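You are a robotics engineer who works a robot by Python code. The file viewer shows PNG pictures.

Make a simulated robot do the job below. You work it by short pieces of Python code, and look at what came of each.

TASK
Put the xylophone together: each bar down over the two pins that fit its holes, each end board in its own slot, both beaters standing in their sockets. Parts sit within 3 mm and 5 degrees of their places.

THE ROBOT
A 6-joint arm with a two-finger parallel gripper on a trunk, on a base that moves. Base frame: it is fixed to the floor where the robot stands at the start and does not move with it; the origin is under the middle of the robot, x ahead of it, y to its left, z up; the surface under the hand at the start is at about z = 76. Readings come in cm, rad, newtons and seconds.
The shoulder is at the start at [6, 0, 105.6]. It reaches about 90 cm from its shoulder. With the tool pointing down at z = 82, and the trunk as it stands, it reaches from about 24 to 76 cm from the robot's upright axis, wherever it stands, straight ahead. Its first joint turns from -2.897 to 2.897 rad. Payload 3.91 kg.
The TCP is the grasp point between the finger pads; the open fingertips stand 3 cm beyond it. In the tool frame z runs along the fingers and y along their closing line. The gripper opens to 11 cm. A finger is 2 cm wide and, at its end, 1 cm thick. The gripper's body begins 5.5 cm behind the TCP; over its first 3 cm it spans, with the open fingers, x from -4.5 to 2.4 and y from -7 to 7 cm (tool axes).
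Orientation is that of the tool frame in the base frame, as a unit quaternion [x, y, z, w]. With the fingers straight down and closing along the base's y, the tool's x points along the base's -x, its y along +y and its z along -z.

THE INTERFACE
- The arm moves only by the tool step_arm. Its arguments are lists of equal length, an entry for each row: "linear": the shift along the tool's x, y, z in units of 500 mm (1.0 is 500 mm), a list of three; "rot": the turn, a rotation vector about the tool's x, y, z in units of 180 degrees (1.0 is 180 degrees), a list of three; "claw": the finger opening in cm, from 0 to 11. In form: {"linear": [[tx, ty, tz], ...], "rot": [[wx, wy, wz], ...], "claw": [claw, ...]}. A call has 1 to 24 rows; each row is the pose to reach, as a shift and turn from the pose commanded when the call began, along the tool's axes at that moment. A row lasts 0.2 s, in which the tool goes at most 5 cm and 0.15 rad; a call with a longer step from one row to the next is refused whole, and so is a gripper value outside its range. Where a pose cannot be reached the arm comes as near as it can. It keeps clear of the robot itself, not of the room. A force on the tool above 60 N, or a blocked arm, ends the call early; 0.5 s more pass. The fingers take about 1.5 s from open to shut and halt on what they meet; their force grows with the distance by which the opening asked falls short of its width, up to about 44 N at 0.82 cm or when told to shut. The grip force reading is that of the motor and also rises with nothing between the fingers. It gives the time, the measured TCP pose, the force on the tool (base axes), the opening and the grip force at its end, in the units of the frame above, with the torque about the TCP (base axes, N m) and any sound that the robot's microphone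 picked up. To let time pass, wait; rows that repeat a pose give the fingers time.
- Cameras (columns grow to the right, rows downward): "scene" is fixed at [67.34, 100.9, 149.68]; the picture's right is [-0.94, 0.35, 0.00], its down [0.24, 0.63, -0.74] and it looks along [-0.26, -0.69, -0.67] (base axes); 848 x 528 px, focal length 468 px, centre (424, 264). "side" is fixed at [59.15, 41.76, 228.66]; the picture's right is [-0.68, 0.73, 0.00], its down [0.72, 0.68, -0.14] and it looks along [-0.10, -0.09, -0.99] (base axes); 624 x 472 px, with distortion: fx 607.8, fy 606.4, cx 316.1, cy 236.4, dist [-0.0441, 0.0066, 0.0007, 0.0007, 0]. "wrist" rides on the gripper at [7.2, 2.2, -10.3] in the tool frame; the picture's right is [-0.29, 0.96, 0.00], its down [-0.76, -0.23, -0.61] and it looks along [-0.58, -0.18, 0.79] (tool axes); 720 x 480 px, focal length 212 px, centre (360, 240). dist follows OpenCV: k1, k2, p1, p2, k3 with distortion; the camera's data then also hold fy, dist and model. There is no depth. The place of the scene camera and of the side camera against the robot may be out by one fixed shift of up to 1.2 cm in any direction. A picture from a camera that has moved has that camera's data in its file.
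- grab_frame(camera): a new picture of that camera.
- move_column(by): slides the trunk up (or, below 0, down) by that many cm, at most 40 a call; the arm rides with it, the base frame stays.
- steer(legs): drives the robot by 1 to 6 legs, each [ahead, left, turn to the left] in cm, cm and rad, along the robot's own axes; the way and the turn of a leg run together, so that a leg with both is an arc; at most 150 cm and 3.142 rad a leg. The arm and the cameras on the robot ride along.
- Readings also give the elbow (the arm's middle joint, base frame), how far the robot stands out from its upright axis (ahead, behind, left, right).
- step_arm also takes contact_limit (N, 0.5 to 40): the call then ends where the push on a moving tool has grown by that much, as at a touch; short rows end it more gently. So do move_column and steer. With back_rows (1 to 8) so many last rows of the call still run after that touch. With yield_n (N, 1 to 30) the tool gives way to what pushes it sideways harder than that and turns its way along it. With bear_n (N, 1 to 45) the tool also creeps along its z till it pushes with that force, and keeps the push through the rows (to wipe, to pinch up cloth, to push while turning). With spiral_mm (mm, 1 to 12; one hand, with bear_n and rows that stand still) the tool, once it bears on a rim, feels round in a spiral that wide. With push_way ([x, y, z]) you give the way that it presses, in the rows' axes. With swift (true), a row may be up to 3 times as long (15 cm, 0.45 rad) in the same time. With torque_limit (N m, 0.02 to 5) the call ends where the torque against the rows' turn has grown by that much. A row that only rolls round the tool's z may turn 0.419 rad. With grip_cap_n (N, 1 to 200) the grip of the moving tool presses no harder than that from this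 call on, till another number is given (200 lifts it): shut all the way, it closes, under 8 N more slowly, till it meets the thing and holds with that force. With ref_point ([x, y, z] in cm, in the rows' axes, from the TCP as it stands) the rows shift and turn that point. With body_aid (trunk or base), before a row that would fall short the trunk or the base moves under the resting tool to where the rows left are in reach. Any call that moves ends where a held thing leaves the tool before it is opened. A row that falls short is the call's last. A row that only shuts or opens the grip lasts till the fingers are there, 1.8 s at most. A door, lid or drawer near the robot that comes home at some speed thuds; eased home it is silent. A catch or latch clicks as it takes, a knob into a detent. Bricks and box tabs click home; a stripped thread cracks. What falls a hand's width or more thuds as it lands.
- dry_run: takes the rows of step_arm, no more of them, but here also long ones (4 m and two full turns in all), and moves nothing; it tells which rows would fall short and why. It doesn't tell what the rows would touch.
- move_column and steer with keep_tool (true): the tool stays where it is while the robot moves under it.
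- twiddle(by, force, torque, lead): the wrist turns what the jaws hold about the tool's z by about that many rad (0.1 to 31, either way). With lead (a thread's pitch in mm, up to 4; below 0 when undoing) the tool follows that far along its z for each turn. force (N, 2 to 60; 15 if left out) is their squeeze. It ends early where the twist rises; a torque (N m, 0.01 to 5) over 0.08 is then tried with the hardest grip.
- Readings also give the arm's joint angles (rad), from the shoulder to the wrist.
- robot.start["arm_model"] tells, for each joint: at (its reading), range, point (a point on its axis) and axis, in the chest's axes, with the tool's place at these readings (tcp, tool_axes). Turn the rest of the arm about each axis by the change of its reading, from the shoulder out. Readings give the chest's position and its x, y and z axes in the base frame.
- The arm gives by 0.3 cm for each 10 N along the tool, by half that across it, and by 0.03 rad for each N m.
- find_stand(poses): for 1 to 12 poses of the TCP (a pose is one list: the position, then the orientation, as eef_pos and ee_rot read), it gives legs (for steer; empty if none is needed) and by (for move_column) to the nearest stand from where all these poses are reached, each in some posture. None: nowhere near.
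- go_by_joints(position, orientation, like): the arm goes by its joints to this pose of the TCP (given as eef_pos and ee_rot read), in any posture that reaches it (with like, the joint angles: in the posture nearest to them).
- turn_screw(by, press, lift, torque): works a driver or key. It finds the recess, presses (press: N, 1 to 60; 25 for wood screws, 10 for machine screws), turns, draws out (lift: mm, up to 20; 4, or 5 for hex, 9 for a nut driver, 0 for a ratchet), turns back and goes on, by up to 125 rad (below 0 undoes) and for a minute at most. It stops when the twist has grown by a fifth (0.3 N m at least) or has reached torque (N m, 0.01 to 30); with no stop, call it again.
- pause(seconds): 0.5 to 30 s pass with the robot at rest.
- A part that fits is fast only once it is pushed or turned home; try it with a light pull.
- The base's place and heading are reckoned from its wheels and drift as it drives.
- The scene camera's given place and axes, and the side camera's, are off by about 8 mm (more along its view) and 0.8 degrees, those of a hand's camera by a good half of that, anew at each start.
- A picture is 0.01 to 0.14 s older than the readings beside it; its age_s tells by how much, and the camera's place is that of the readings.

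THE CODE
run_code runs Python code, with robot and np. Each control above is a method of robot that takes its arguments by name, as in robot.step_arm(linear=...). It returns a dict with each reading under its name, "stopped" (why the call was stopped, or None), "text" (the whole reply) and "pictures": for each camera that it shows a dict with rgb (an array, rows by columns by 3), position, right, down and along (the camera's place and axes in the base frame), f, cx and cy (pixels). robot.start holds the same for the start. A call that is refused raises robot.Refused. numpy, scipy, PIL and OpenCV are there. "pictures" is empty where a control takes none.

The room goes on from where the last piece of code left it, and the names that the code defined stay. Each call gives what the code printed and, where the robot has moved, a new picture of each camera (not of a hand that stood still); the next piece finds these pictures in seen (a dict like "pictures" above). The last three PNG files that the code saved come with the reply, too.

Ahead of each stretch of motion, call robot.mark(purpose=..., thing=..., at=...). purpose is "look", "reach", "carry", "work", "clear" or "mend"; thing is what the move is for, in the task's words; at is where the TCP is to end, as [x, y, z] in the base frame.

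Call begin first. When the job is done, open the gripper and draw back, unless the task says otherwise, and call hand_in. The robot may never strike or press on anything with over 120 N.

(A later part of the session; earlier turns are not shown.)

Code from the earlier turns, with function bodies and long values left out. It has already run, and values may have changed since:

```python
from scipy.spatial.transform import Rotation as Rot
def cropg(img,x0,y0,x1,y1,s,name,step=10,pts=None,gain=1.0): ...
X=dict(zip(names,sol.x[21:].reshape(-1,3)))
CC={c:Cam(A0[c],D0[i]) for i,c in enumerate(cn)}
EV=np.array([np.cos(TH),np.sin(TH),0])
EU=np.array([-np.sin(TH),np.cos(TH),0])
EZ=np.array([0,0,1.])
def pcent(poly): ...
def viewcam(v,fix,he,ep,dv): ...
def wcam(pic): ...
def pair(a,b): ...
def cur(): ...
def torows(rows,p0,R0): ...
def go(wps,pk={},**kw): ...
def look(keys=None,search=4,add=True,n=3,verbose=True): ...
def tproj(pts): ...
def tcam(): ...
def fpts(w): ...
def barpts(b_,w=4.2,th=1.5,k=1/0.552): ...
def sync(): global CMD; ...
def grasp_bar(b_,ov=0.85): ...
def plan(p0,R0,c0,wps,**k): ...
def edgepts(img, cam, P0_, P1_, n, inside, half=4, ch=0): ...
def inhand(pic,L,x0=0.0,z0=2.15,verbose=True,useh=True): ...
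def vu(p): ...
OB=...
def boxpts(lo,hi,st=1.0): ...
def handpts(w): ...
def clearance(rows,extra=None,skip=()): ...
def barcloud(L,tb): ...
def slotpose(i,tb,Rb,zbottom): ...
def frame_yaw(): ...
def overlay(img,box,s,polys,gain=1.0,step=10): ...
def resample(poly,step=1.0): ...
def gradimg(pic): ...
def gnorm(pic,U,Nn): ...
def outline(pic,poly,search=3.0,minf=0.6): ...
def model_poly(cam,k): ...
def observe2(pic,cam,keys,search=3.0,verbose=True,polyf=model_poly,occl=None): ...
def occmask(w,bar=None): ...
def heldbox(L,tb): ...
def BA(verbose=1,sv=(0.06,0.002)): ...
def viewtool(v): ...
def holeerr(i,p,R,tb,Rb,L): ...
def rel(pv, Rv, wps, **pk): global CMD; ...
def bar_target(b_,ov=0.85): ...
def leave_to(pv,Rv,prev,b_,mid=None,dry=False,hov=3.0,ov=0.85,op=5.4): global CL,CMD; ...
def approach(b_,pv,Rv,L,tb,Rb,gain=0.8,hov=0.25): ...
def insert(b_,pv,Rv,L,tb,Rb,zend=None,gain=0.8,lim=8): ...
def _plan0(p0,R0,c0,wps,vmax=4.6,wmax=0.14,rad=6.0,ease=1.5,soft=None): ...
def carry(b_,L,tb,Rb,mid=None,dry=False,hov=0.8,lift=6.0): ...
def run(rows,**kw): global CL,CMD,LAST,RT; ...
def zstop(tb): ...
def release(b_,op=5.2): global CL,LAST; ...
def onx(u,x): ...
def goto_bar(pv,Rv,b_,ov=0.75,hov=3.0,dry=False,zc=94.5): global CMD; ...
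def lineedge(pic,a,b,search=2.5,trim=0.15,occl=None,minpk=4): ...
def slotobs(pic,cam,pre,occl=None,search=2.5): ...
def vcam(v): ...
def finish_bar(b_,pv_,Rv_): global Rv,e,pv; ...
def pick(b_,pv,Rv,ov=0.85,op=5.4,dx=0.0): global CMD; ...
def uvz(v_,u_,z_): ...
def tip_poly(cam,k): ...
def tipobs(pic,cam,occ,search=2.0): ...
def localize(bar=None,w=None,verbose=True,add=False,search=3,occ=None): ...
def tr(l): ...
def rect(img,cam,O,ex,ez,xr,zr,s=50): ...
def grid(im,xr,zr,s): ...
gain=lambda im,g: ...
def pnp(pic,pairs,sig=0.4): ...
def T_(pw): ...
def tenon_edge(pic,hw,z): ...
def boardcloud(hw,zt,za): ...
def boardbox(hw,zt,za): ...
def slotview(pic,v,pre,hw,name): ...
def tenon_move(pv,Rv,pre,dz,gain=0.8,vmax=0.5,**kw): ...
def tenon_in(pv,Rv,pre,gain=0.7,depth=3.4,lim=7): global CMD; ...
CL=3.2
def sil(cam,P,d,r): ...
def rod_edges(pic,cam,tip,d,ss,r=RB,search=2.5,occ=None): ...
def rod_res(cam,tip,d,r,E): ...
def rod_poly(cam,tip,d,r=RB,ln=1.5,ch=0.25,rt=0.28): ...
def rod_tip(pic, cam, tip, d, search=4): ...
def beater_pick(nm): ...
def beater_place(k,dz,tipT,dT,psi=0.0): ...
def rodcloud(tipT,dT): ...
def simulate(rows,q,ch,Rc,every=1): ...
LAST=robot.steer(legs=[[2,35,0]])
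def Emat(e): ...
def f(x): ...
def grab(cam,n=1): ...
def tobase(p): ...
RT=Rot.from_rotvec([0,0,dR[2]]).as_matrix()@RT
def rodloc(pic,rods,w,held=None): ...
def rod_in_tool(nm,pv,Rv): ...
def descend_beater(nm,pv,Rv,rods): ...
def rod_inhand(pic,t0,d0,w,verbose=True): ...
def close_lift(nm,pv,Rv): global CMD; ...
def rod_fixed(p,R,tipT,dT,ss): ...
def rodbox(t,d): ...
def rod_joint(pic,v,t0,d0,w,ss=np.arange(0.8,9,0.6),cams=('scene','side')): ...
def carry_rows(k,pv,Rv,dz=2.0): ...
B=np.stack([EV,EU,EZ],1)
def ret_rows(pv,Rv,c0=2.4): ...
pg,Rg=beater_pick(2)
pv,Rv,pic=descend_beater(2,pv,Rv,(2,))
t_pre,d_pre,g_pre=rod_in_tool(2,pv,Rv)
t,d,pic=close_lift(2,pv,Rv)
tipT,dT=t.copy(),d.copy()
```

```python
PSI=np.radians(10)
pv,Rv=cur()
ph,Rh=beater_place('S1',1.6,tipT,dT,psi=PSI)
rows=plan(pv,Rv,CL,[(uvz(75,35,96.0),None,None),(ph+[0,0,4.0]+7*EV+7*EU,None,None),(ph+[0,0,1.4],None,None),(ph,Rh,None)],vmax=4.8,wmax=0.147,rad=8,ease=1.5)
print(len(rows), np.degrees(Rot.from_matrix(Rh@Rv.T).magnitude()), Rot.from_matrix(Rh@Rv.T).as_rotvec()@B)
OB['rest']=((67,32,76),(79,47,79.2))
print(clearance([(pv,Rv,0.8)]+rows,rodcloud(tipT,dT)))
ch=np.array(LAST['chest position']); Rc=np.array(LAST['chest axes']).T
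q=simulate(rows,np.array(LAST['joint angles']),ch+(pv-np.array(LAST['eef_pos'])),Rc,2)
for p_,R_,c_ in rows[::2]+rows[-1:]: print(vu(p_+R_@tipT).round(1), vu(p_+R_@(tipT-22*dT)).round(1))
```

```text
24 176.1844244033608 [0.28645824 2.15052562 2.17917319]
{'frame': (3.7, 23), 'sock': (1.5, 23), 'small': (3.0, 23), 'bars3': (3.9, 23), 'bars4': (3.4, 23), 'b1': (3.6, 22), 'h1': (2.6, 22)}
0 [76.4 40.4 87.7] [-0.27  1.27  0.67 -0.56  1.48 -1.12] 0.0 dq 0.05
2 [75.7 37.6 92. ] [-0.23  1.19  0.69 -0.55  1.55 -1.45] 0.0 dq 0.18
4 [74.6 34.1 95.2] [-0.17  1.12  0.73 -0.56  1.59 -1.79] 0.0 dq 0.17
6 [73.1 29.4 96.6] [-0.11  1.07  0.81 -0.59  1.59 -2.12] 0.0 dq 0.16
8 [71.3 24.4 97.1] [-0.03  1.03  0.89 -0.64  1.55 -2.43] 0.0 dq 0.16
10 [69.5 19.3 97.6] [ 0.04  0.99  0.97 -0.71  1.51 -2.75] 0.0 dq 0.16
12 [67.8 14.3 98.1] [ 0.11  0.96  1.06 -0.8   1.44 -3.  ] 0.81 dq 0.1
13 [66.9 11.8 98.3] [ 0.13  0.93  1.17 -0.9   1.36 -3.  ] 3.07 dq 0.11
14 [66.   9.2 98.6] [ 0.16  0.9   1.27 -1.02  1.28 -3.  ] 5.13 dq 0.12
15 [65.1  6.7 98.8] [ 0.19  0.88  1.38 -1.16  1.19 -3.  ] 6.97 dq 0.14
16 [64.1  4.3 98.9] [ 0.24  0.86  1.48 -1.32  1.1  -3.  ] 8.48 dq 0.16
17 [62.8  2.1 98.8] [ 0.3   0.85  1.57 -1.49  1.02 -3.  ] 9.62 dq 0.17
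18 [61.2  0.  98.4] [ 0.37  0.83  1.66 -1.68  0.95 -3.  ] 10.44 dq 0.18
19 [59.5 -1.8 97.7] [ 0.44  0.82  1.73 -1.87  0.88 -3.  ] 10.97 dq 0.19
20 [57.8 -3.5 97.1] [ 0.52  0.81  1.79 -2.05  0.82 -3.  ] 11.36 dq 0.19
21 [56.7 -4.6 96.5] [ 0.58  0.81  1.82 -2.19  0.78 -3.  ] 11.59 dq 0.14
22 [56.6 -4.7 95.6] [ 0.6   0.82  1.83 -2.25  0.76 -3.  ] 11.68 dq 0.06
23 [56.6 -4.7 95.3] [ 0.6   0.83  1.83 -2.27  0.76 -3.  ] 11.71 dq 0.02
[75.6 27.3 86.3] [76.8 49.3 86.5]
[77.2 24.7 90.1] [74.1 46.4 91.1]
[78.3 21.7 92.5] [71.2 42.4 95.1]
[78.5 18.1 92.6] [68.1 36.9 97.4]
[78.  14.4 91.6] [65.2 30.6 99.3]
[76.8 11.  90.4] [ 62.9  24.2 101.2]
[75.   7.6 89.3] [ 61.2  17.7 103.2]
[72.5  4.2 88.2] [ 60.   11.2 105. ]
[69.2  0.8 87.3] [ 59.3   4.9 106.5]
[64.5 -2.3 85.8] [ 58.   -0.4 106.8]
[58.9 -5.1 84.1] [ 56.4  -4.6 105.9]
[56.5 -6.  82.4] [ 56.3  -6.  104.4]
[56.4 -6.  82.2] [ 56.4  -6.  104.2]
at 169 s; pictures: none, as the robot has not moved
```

```python
PSI=np.radians(7)
ph,Rh=beater_place('S1',1.6,tipT,dT,psi=PSI)
rv=Rot.from_matrix(Rh@Rv.T).as_rotvec()
if rv[2]>0: th=np.linalg.norm(rv); rv=-rv/th*(2*np.pi-th)
print(np.degrees(np.linalg.norm(rv)))
W=[uvz(73.5,35,96.0),ph+[0,0,4.0]+7*EV+7*EU,ph+[0,0,1.4],ph]
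L=np.cumsum([np.linalg.norm(b-a) for a,b in zip([pv]+W[:-1],W)]); fr=L/L[-1]
rows=plan(pv,Rv,CL,[(w,Rot.from_rotvec(rv*f).as_matrix()@Rv,None) for w,f in zip(W,fr)],vmax=4.8,wmax=0.147,rad=8,ease=1.5)
print(len(rows), max(Rot.from_matrix(rows[i][1].T@rows[i+1][1]).magnitude() for i in range(len(rows)-1)))
print(clearance([(pv,Rv,0.8)]+rows,rodcloud(tipT,dT)))
q=simulate(rows,np.array(LAST['joint angles']),ch+(pv-np.array(LAST['eef_pos'])),Rc,2)
for p_,R_,c_ in rows[::2]+rows[-1:]: print(vu(p_+R_@tipT).round(1), vu(p_+R_@(tipT-22*dT)).round(1))
p0,R0=pv,Rv
tr=[(p,R@R0.T@RT,c) for p,R,c in rows[:24]]
print(robot.dry_run(**torows(tr,p0,RT))['text'])
```

```text
181.68902184842722
25 0.14176618039913666
{'frame': (3.2, 23), 'sock': (1.5, 24), 'small': (2.6, 24), 'bars3': (3.7, 22), 'bars4': (2.9, 22), 'b1': (3.7, 24), 'h1': (2.8, 23)}
0 [76.2 40.5 87.7] [-0.27  1.26  0.69 -0.57  1.46 -1.01] 0.0 dq 0.05
2 [74.9 37.9 91.6] [-0.25  1.12  0.86 -0.61  1.39 -0.74] 0.0 dq 0.14
4 [73.6 34.6 94.9] [-0.21  1.    1.   -0.67  1.32 -0.47] 0.0 dq 0.14
6 [72.1 30.4 96.4] [-0.16  0.91  1.13 -0.74  1.24 -0.18] 0.0 dq 0.14
8 [70.6 25.6 96.9] [-0.08  0.86  1.24 -0.82  1.16  0.11] 0.0 dq 0.15
10 [69.1 20.7 97.4] [-0.01  0.82  1.32 -0.91  1.1   0.4 ] 0.0 dq 0.14
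12 [67.7 15.8 97.9] [ 0.08  0.8   1.38 -0.99  1.05  0.68] 0.0 dq 0.14
14 [66.2 11.  98.4] [ 0.17  0.79  1.4  -1.06  1.02  0.95] 0.0 dq 0.13
16 [64.7  6.1 98.9] [ 0.26  0.79  1.4  -1.12  1.    1.2 ] 0.0 dq 0.13
18 [62.5  1.8 98.7] [ 0.34  0.8   1.41 -1.17  0.97  1.47] 0.0 dq 0.14
20 [59.3 -2.  97.7] [ 0.43  0.8   1.45 -1.23  0.94  1.77] 0.0 dq 0.15
22 [56.6 -4.6 96.5] [ 0.49  0.82  1.47 -1.27  0.92  2.01] 0.0 dq 0.1
24 [56.5 -4.7 95.3] [ 0.49  0.85  1.47 -1.28  0.92  2.1 ] 0.0 dq 0.02
[74.7 27.4 86.3] [77.3 49.3 86.4]
[71.2 25.3 90. ] [77.9 46.3 90.6]
[67.8 23.  92.5] [78.3 42.3 94.4]
[64.7 20.1 93. ] [78.3 36.9 96.9]
[62.1 16.7 92.1] [77.8 30.8 98.6]
[60.1 13.5 91. ] [ 76.7  24.5 100.5]
[58.8 10.3 89.9] [ 75.1  18.1 102.4]
[58.1  7.  88.8] [ 72.9  12.  104.3]
[58.   3.4 87.8] [ 70.2   6.  106. ]
[57.7 -0.1 86.6] [ 66.3   0.8 106.8]
[56.6 -3.3 84.9] [ 61.3  -3.3 106.4]
[55.9 -5.9 83.4] [ 57.   -6.  105.4]
[56.4 -6.  82.2] [ 56.4  -6.  104.2]
[56.4 -6.  82.2] [ 56.4  -6.  104.2]
would fall short: row 24 (row 24: joint 6 at its end (1 is at the shoulder); short by 0.2 cm and 1.484 rad; another posture of the arm reaches the last pose; with body_aid the robot looks for a place from which the rows are in reach)
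at 169 s; pictures: scene, wrist, side
```

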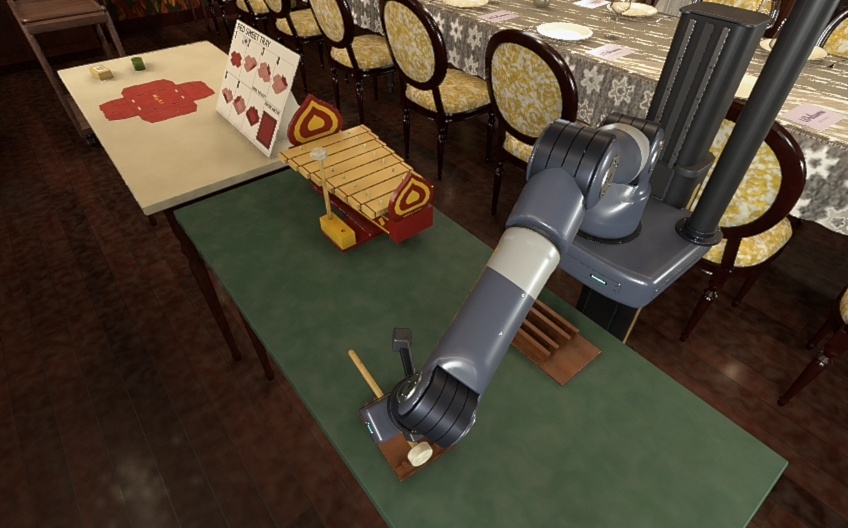

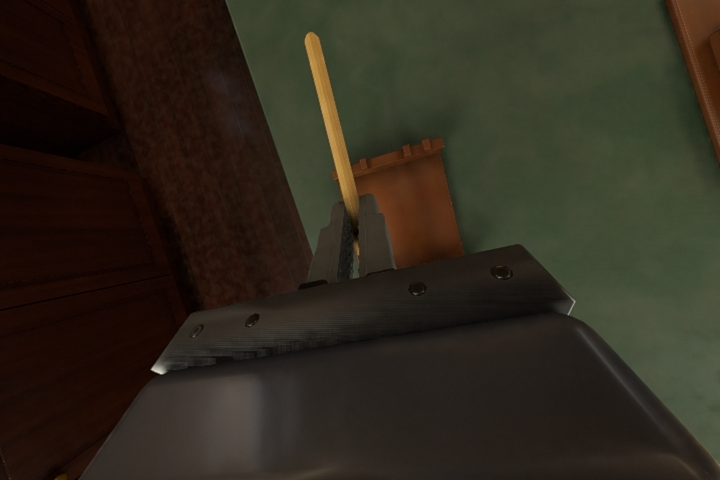

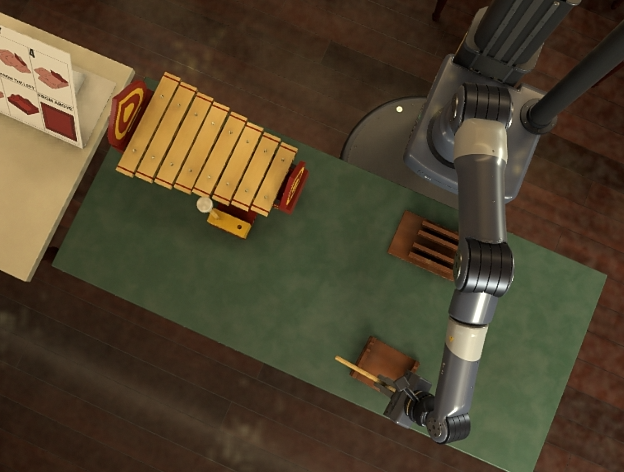

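```python
PSI=np.radians(4)
ph,Rh=beater_place('S1',1.6,tipT,dT,psi=PSI)
rv=Rot.from_matrix(Rh@Rv.T).as_rotvec(); print(np.degrees(np.linalg.norm(rv)),rv@B)
rows=plan(pv,Rv,CL,[(uvz(74,35,96.0),None,None),(ph+[0,0,4.0]+7.5*EV+7*EU,None,None),(ph+[0,0,1.4]+0.3*EV,None,None),(ph,Rh,None)],vmax=4.8,wmax=0.147,rad=8,ease=1.5)
print(len(rows), max(Rot.from_matrix(rows[i][1].T@rows[i+1][1]).magnitude() for i in range(len(rows)-1)))
print(clearance([(pv,Rv,0.8)]+rows,rodcloud(tipT,dT)))
q=simulate(rows,np.array(LAST['joint angles']),ch+(pv-np.array(LAST['eef_pos'])),Rc,4)
tr=[(p,R@Rv.T@RT,c) for p,R,c in rows[:24]]
print(robot.dry_run(**torows(tr,pv,RT))['text'])
```

```text
179.5618922070998 [-0.17674542 -2.2028215  -2.22215154]
24 0.14672971642097624
{'frame': (3.4, 21), 'sock': (1.5, 23), 'small': (2.3, 23), 'bars3': (3.9, 23), 'bars4': (3.2, 22), 'b1': (3.7, 23), 'h1': (2.8, 22)}
0 [76.3 40.4 87.7] [-0.27  1.26  0.69 -0.57  1.46 -1.01] 0.0 dq 0.05
4 [73.8 34.2 95.2] [-0.2   0.99  1.   -0.66  1.31 -0.46] 0.0 dq 0.14
8 [70.8 24.5 97.1] [-0.06  0.85  1.25 -0.82  1.13  0.13] 0.0 dq 0.15
12 [67.6 14.3 98.1] [ 0.11  0.79  1.39 -1.    1.01  0.73] 0.0 dq 0.15
16 [64.3  4.2 98.9] [ 0.3   0.78  1.41 -1.14  0.94  1.28] 0.0 dq 0.14
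20 [57.9 -3.5 97.1] [ 0.47  0.8   1.49 -1.28  0.88  1.89] 0.0 dq 0.15
23 [56.5 -4.7 95.3] [ 0.5   0.83  1.5  -1.32  0.87  2.11] 0.0 dq 0.02
every row is in reach
at 169 s; pictures: scene, wrist, side
```

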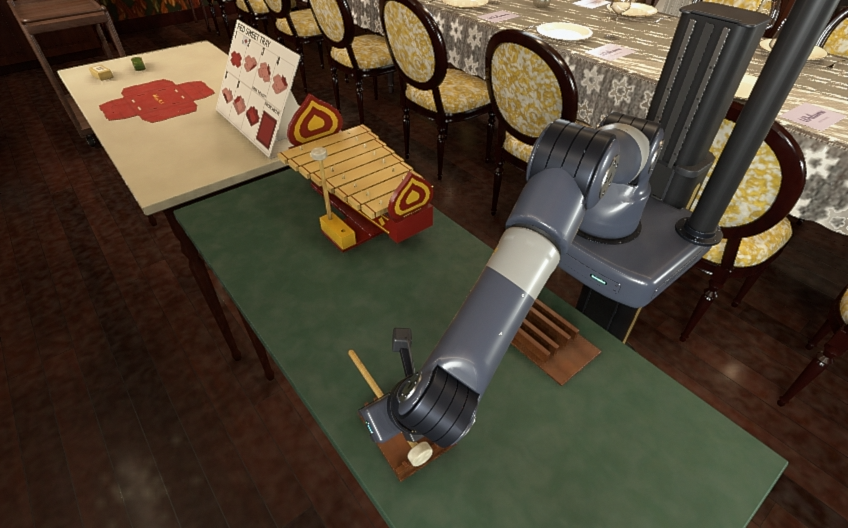

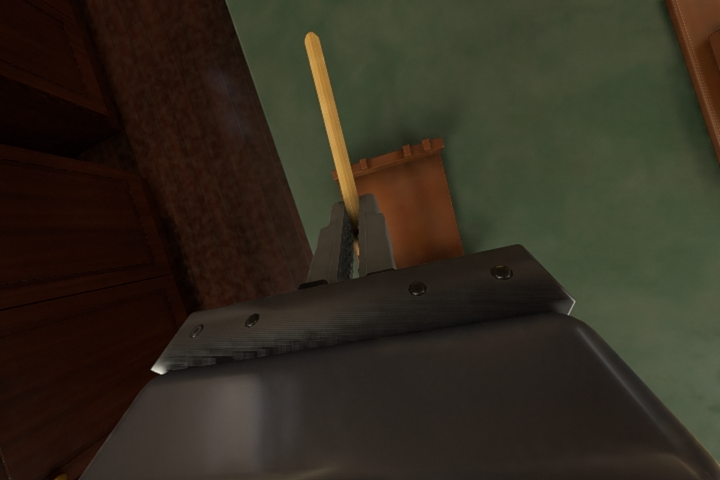

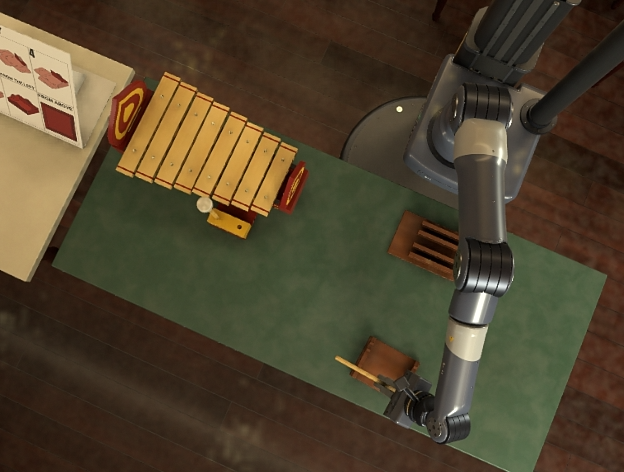

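```python
CMD=(pv,Rv); r=run(rows)
pv,Rv,pic,v=localize(bar=rodbox(tipT,dT))
print('tip',vu(pv+Rv@tipT),'dir',(Rv@dT)@B,'S1',vu(X['S1']))
c=vcam(v); P=np.array([X['S1'],pv+Rv@tipT,X['S0']]); pts=c.proj(P); print(pts)
cropg(pic['rgb'],270,0,370,110,8,'a.png',10,pts)
sp,_=grab('scene',4); sd,_=grab('side',4)
tp=pv+Rv@tipT; dw=Rv@dT; H=np.array([tp,X['S1'],tp-dw*21.35]); print(CC['scene'].proj(H),CC['side'].proj(H))
cropg(sp['rgb'],295,110,385,260,7,'b.png',10,CC['scene'].proj(H))
cropg(sd['rgb'],190,180,270,250,10,'c.png',10,CC['side'].proj(H))
```

```text
t 174.5 pos [54.73 13.94 95.12] err [-0.2   0.04 -0.16] [-0.0001  0.0009 -0.0026] vsRT [-0.001   0.0017 -0.0002] F [0.5, 0.2, 0.2] M [0.02, -0.01, -0.02] grip 0.81 43.7
loc ['S1', 'f6'] bad ['n4'] rms 0.42 dv [-0.008 -0.094 -0.023  0.001 -0.001  0.001] p [54.73 13.96 95.02]
tip [56.21922168 -5.88653865 81.90385538] dir [ 7.74554963e-04  7.42153965e-04 -9.99999425e-01] S1 [56.37391525 -6.01869082 80.57106267]
[[308.42306699  16.55283431]
 [310.4110417   36.20239208]
 [339.06240687  78.37039778]]
[[343.0475001  225.79152724]
 [342.82304452 230.2597387 ]
 [331.15629625 142.17523825]] [[239.0076572  225.50279203]
 [238.91067824 226.66907971]
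 [226.60407227 210.06687859]]
at 175 s; pictures: scene, wrist, side, a.png, b.png, c.png
```

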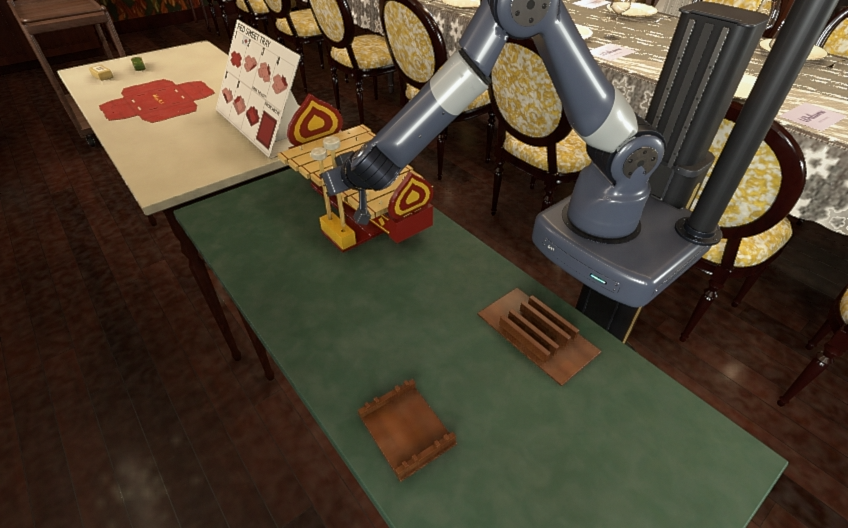

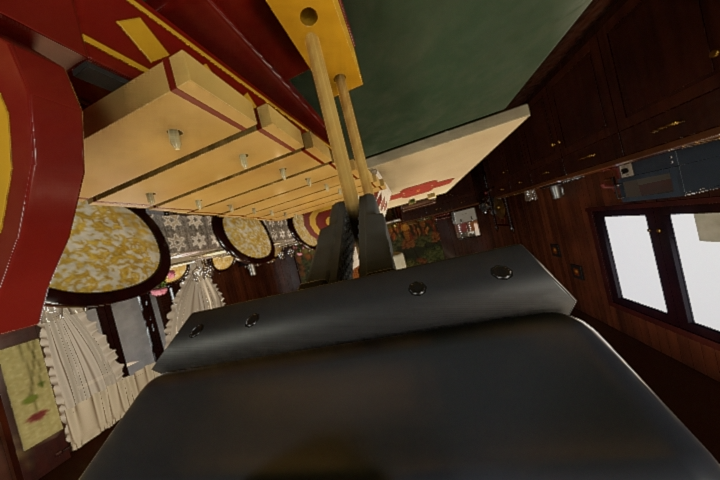

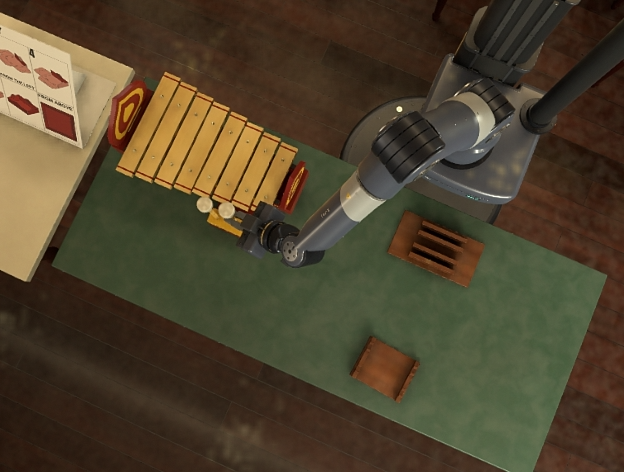

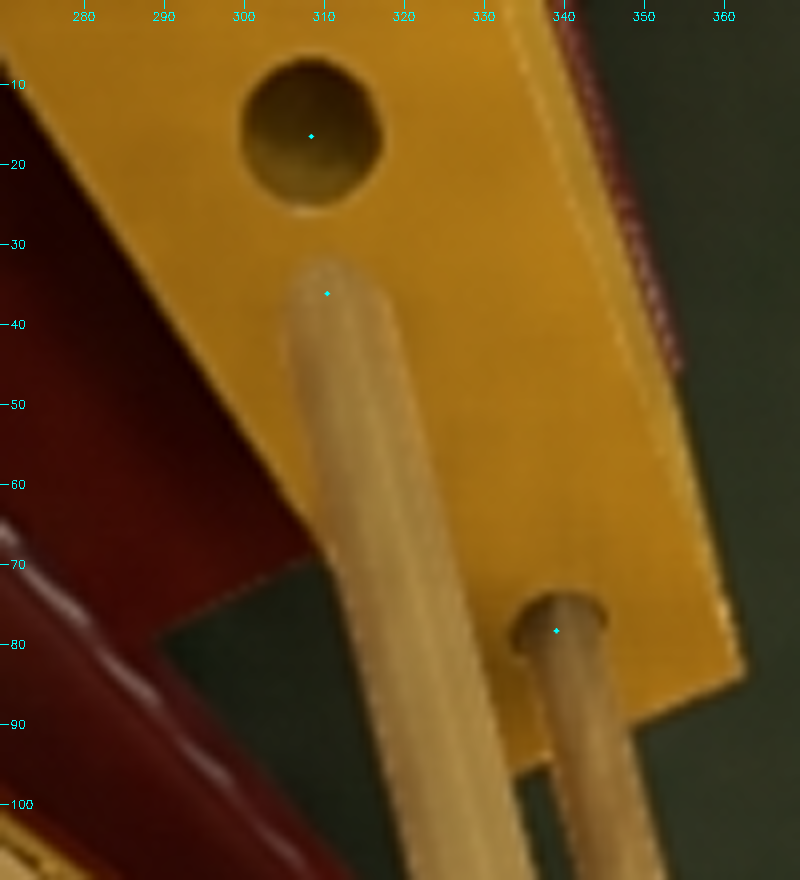

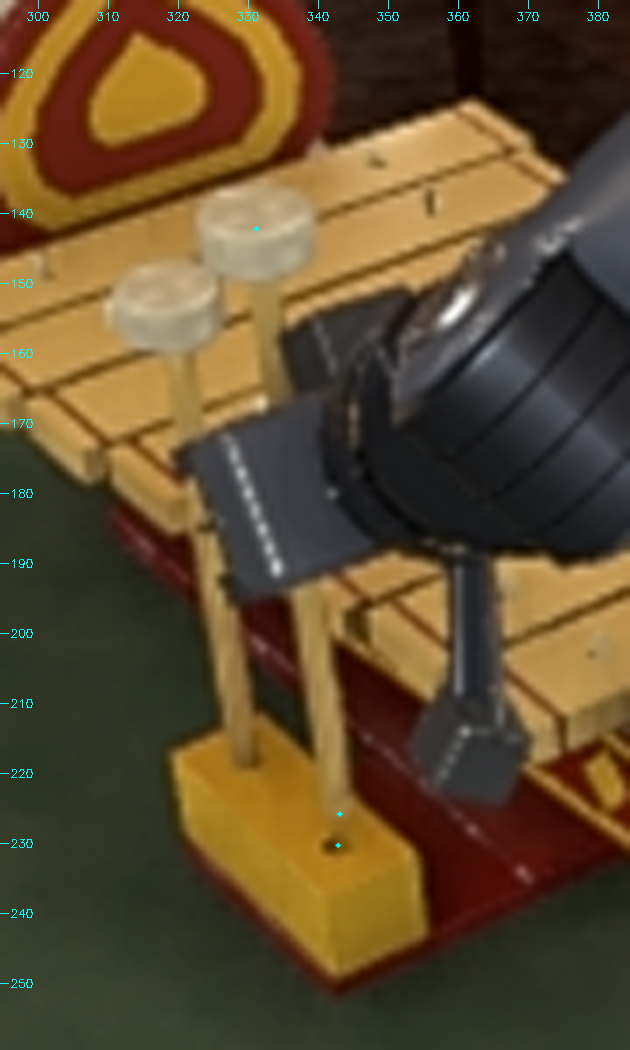

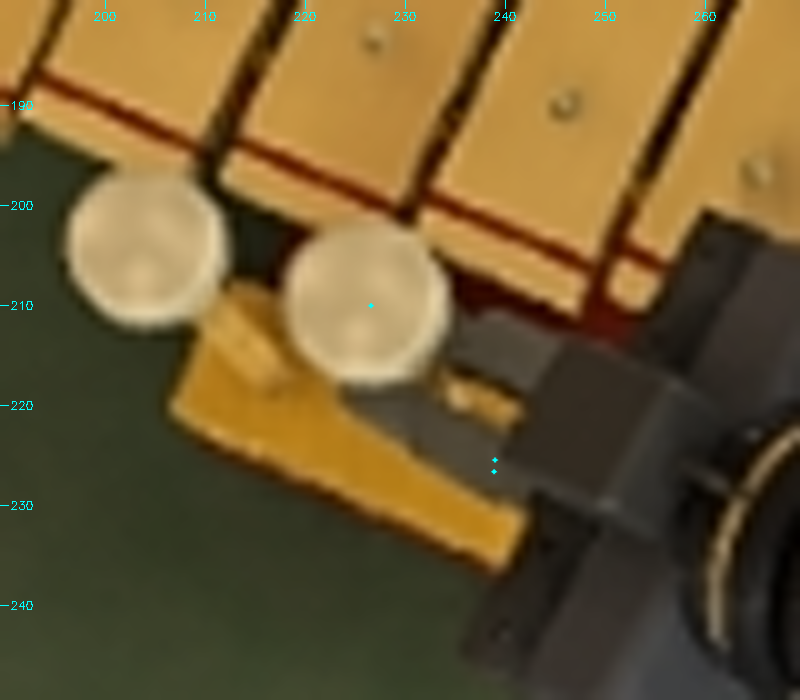

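```python
d=X['S1']-(pv+Rv@tipT); dz=d[2]; d[2]=0
run(rel(pv,Rv,[(pv+0.7*d+[0,0,dz+0.35],Rv,None)],vmax=0.7,ease=1.5))
pv,Rv,pic,v=localize(bar=rodbox(tipT,dT))
print('tip',vu(pv+Rv@tipT),'dir',(Rv@dT)@B,'S1',vu(X['S1']))
c=vcam(v); P=np.array([X['S1'],pv+Rv@tipT,X['S0']]); pts=c.proj(P); print(pts)
cropg(pic['rgb'],270,0,370,110,8,'a.png',10,pts)
sp,_=grab('scene',4)
cropg(sp['rgb'],315,195,365,250,16,'b.png',10,CC['scene'].proj(P))
```

```text
t 175.6 pos [55.02 13.99 94.06] err [0.16 0.09 0.03] [-0.0002  0.0005 -0.0002] vsRT [ 0.0002  0.0004 -0.0011] F [-0.8, -0.2, -0.3] M [0.02, -0.03, 0.01] grip 0.81 44.3
loc ['n6', 'f5', 'f6'] bad [] rms 0.45 dv [-0.02   0.038 -0.019 -0.    -0.002  0.001] p [54.97 14.01 94.09]
tip [56.46808031 -5.91928197 80.98181927] dir [ 1.00910049e-03  4.89049108e-04 -9.99999371e-01] S1 [56.37391525 -6.01869082 80.57106267]
[[308.28532738  31.96718501]
 [310.4110417   36.20239208]
 [339.00615592  88.99932615]]
at 176 s; pictures: scene, wrist, side, a.png, b.png
```

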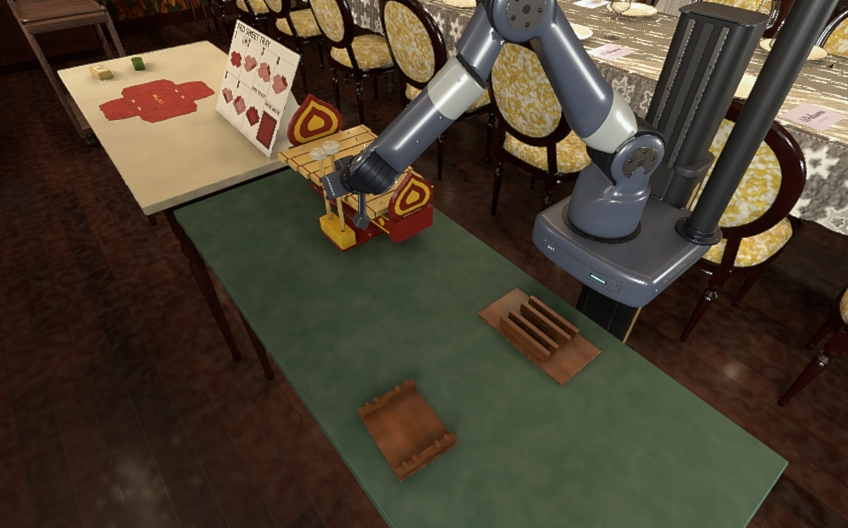

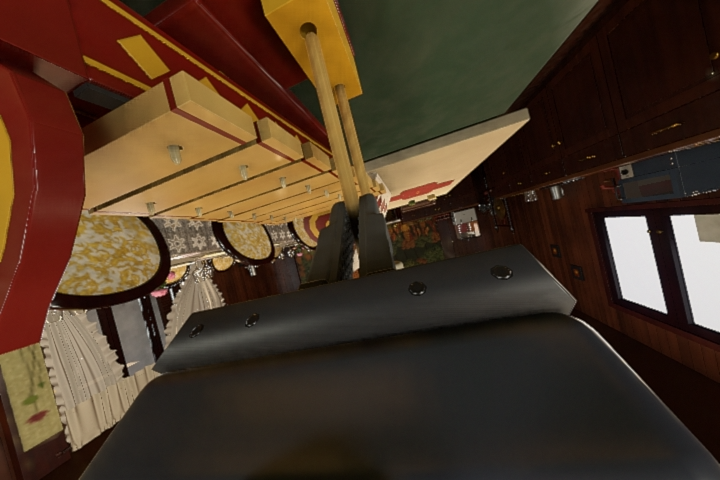

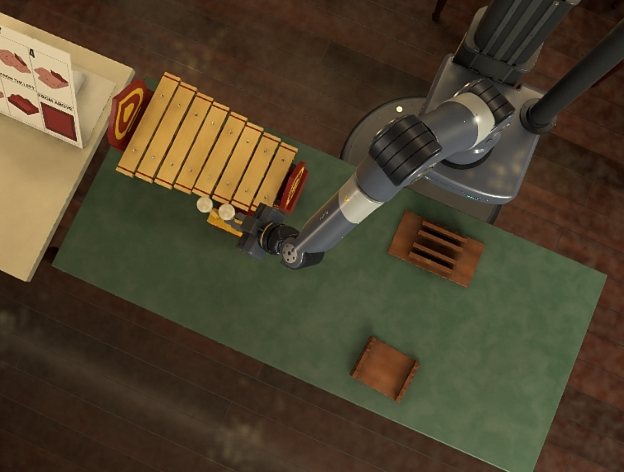

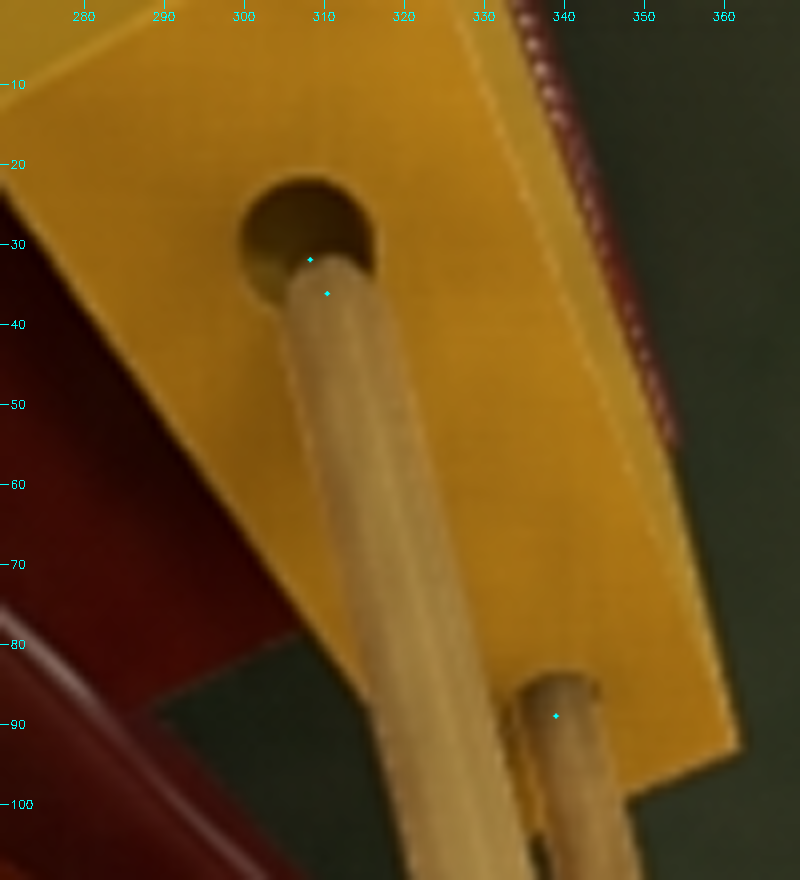

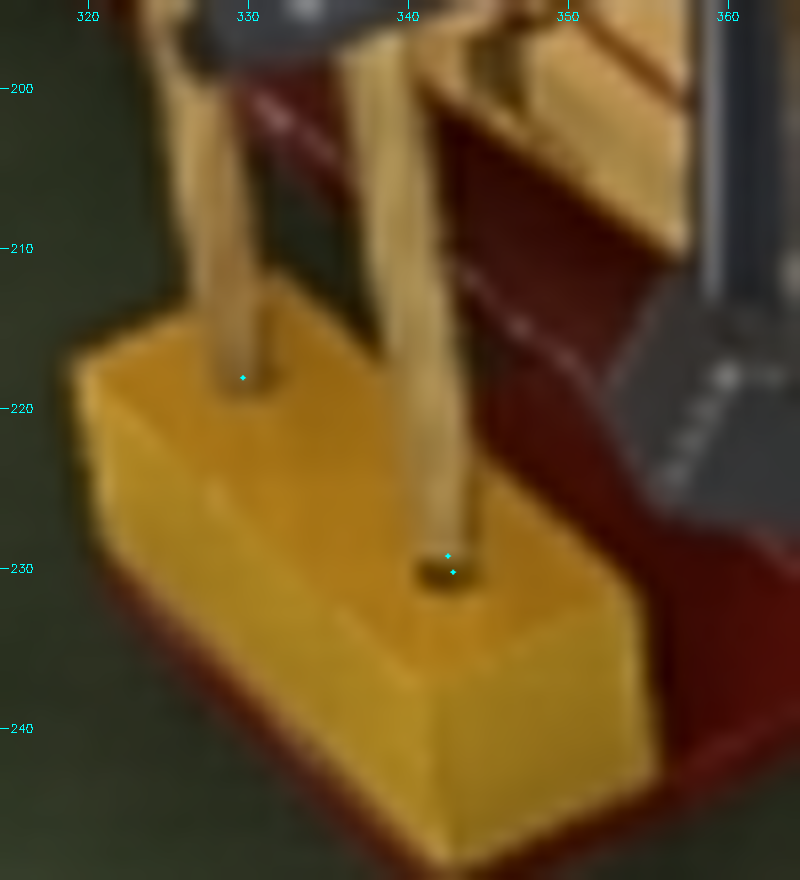

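```python
d=-0.08*EV-0.02*EU
rows=rel(pv,Rv,[(pv+d+[0,0,-0.3],Rv,None),(pv+d+[0,0,-4.55],Rv,None)],vmax=0.5,rad=0.1)
print(clearance(rows))
p_before=cur()[0]
r=run(rows,contact_limit=6)
print('moved',vu(cur()[0])-vu(p_before))
pv,Rv,pic,v=localize(bar=rodbox(tipT,dT))
print('tip',vu(pv+Rv@tipT),'dir',(Rv@dT)@B,'S1',vu(X['S1']))
c=vcam(v); P=np.array([X['S1'],X['S0']]); pts=c.proj(P); print(pts)
cropg(pic['rgb'],280,50,380,160,8,'a.png',10,pts)
sp,_=grab('scene',4)
H=np.array([X['S0']+[0,0,-3.6+21.35],X['S1']+[0,0,-3.6+21.35]])
cropg(sp['rgb'],295,110,385,260,7,'b.png',10,CC['scene'].proj(H))
```

```text
{'frame': (3.4, 9), 'pins': (3.8, 9), 'small': (1.9, 0), 'bars3': (3.0, 9), 'bars4': (2.6, 9), 'b1': (3.8, 0)}
STOPPED stopped in row 11: the force on the tool changed by as much as was ask
t 178.3 pos [54.93 13.88 90.05] err [0. 0. 0.] [0. 0. 0.] vsRT [-0.0002 -0.0014 -0.001 ] F [-1.1, -0.1, 0.1] M [0.0, -0.03, 0.0] grip 0.81 44.1
moved [-0.12366256 -0.07412613 -4.01423141]
loc ['n6'] bad ['n4'] rms 0.13 dv [-0.038  0.014 -0.035 -0.    -0.001 -0.   ] p [54.87 13.92 90.05]
tip [56.35119553 -5.98328026 76.93934548] dir [ 1.60933711e-03 -1.42269423e-06 -9.99998705e-01] S1 [56.37391525 -6.01869082 80.57106267]
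[[324.78620449  91.76132576]
 [350.62085255 131.05147816]]
at 178 s; pictures: scene, wrist, side, a.png, b.png
```

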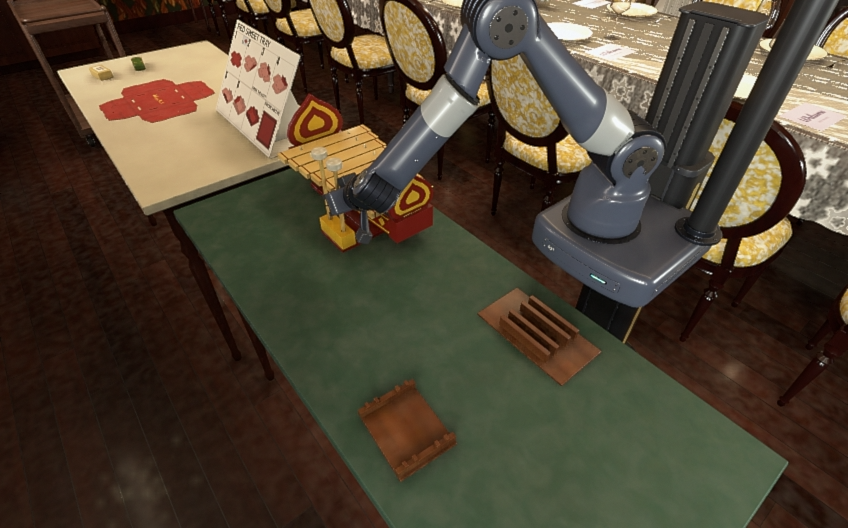

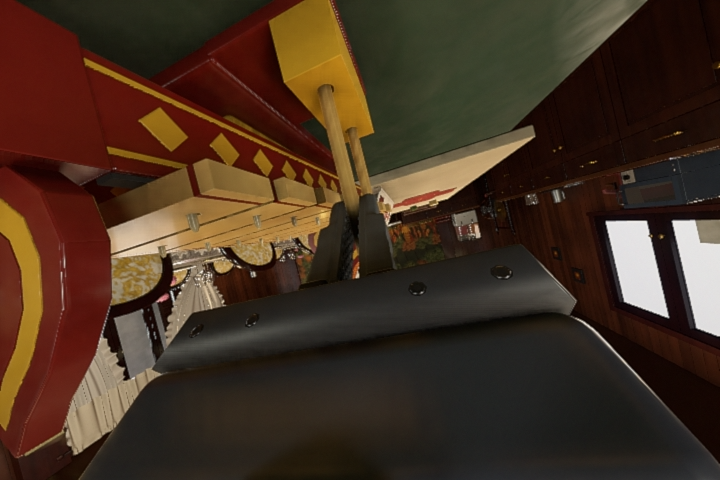

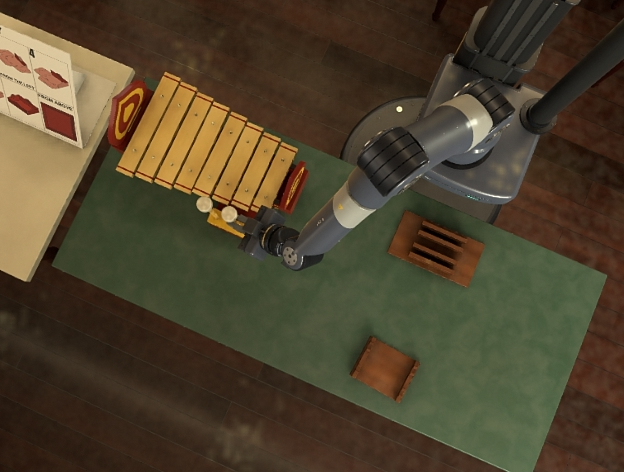

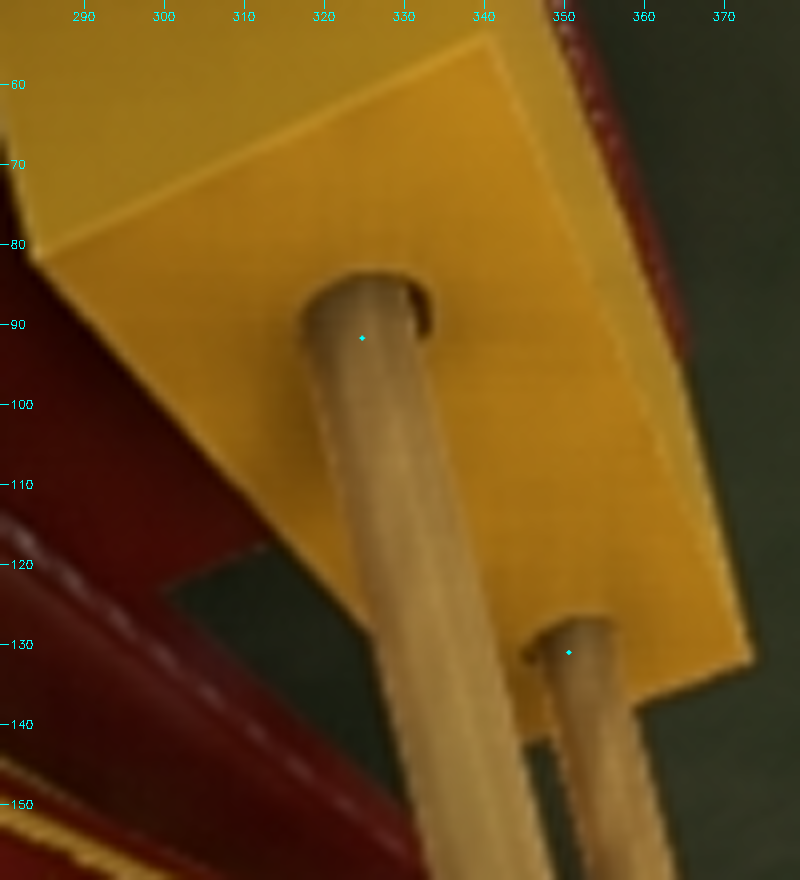

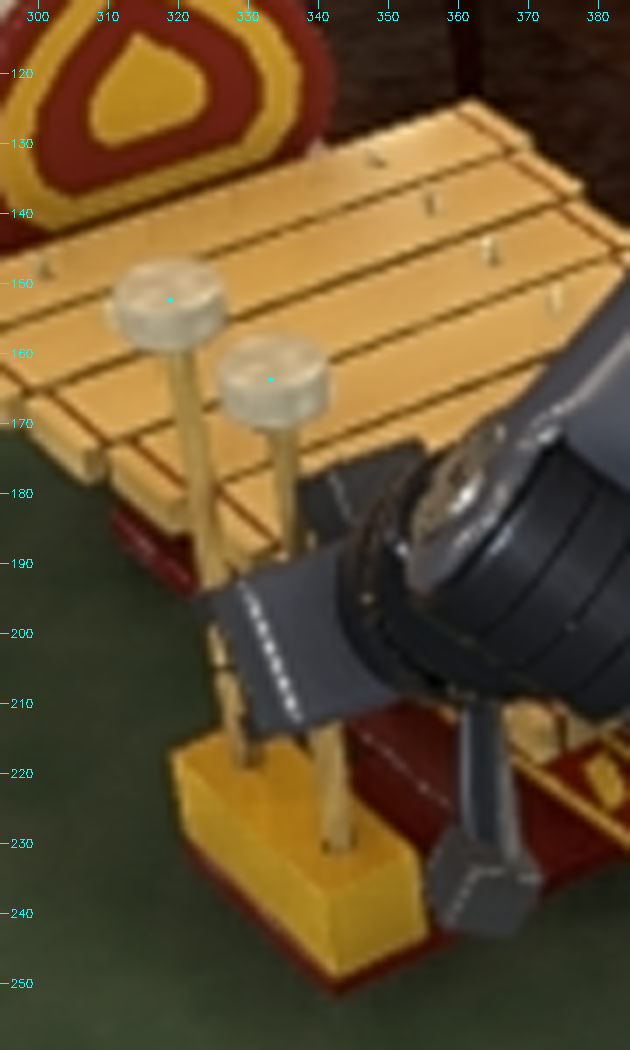

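```python
OB['b2']=((55.85,-6.55,76),(56.9,-5.5,97.4)); OB['h2']=((54.3,-8.1,97.2),(58.5,-3.9,99.4))
back=-Rv[:,2].copy(); back[2]=0; back/=np.linalg.norm(back)
pb=pv+3.4*back+2.0*EZ; pe=pv+15*EU+6*EV+11*EZ
rows=[(pv,Rv,2.4)]+plan(pv,Rv,2.4,[(pb,Rv,2.4),(pe,Rv,8.0)],vmax=3.6,rad=2.0,ease=2)
cl=clearance(rows); print(len(rows),cl)
print([ (vu(p).round(1).tolist(),round(c,1)) for p,R,c in rows])
assert cl['small'][0]>1.5 and cl['h2'][0]>0.8
robot.mark(purpose="clear",thing="second beater",at=tobase(pe))
CMD=(pv,Rv); run(rows)
sp,_=grab('scene',5); sd,_=grab('side',5); pic,_=grab('wrist',4)
cropg(sp['rgb'],270,85,450,260,5,'b.png',20,CC['scene'].proj(H))
cropg(sd['rgb'],100,60,320,250,5,'c.png',20,CC['side'].proj(H))
```

```text
11 {'frame': (3.1, 0), 'pins': (3.0, 0), 'small': (1.9, 1), 'bars3': (3.1, 0), 'bars4': (1.7, 0), 'b1': (3.8, 0), 'b2': (0.6, 1), 'h2': (1.0, 0)}
[([56.4, -4.7, 90.1], 2.4), ([56.5, -4.0, 90.5], 2.4), ([56.7, -1.9, 91.7], 2.4), ([57.6, 0.6, 93.5], 3.3), ([58.8, 3.0, 95.4], 4.5), ([60.0, 5.4, 97.2], 5.6), ([61.0, 7.4, 98.8], 6.6), ([61.6, 8.8, 99.8], 7.2), ([62.1, 9.7, 100.6], 8.0), ([62.4, 10.2, 100.9], 8.0), ([62.4, 10.3, 101.1], 8.0)]
t 181.2 pos [ 55.6   29.93 101.23] err [-0.07 -0.12  0.18] [-0.0013 -0.0008  0.001 ] vsRT [-0.0014 -0.002  -0.0012] F [0.5, -0.9, -0.1] M [0.01, -0.02, 0.02] grip 7.97 0.1
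at 181 s; pictures: scene, wrist, side, b.png, c.png
```

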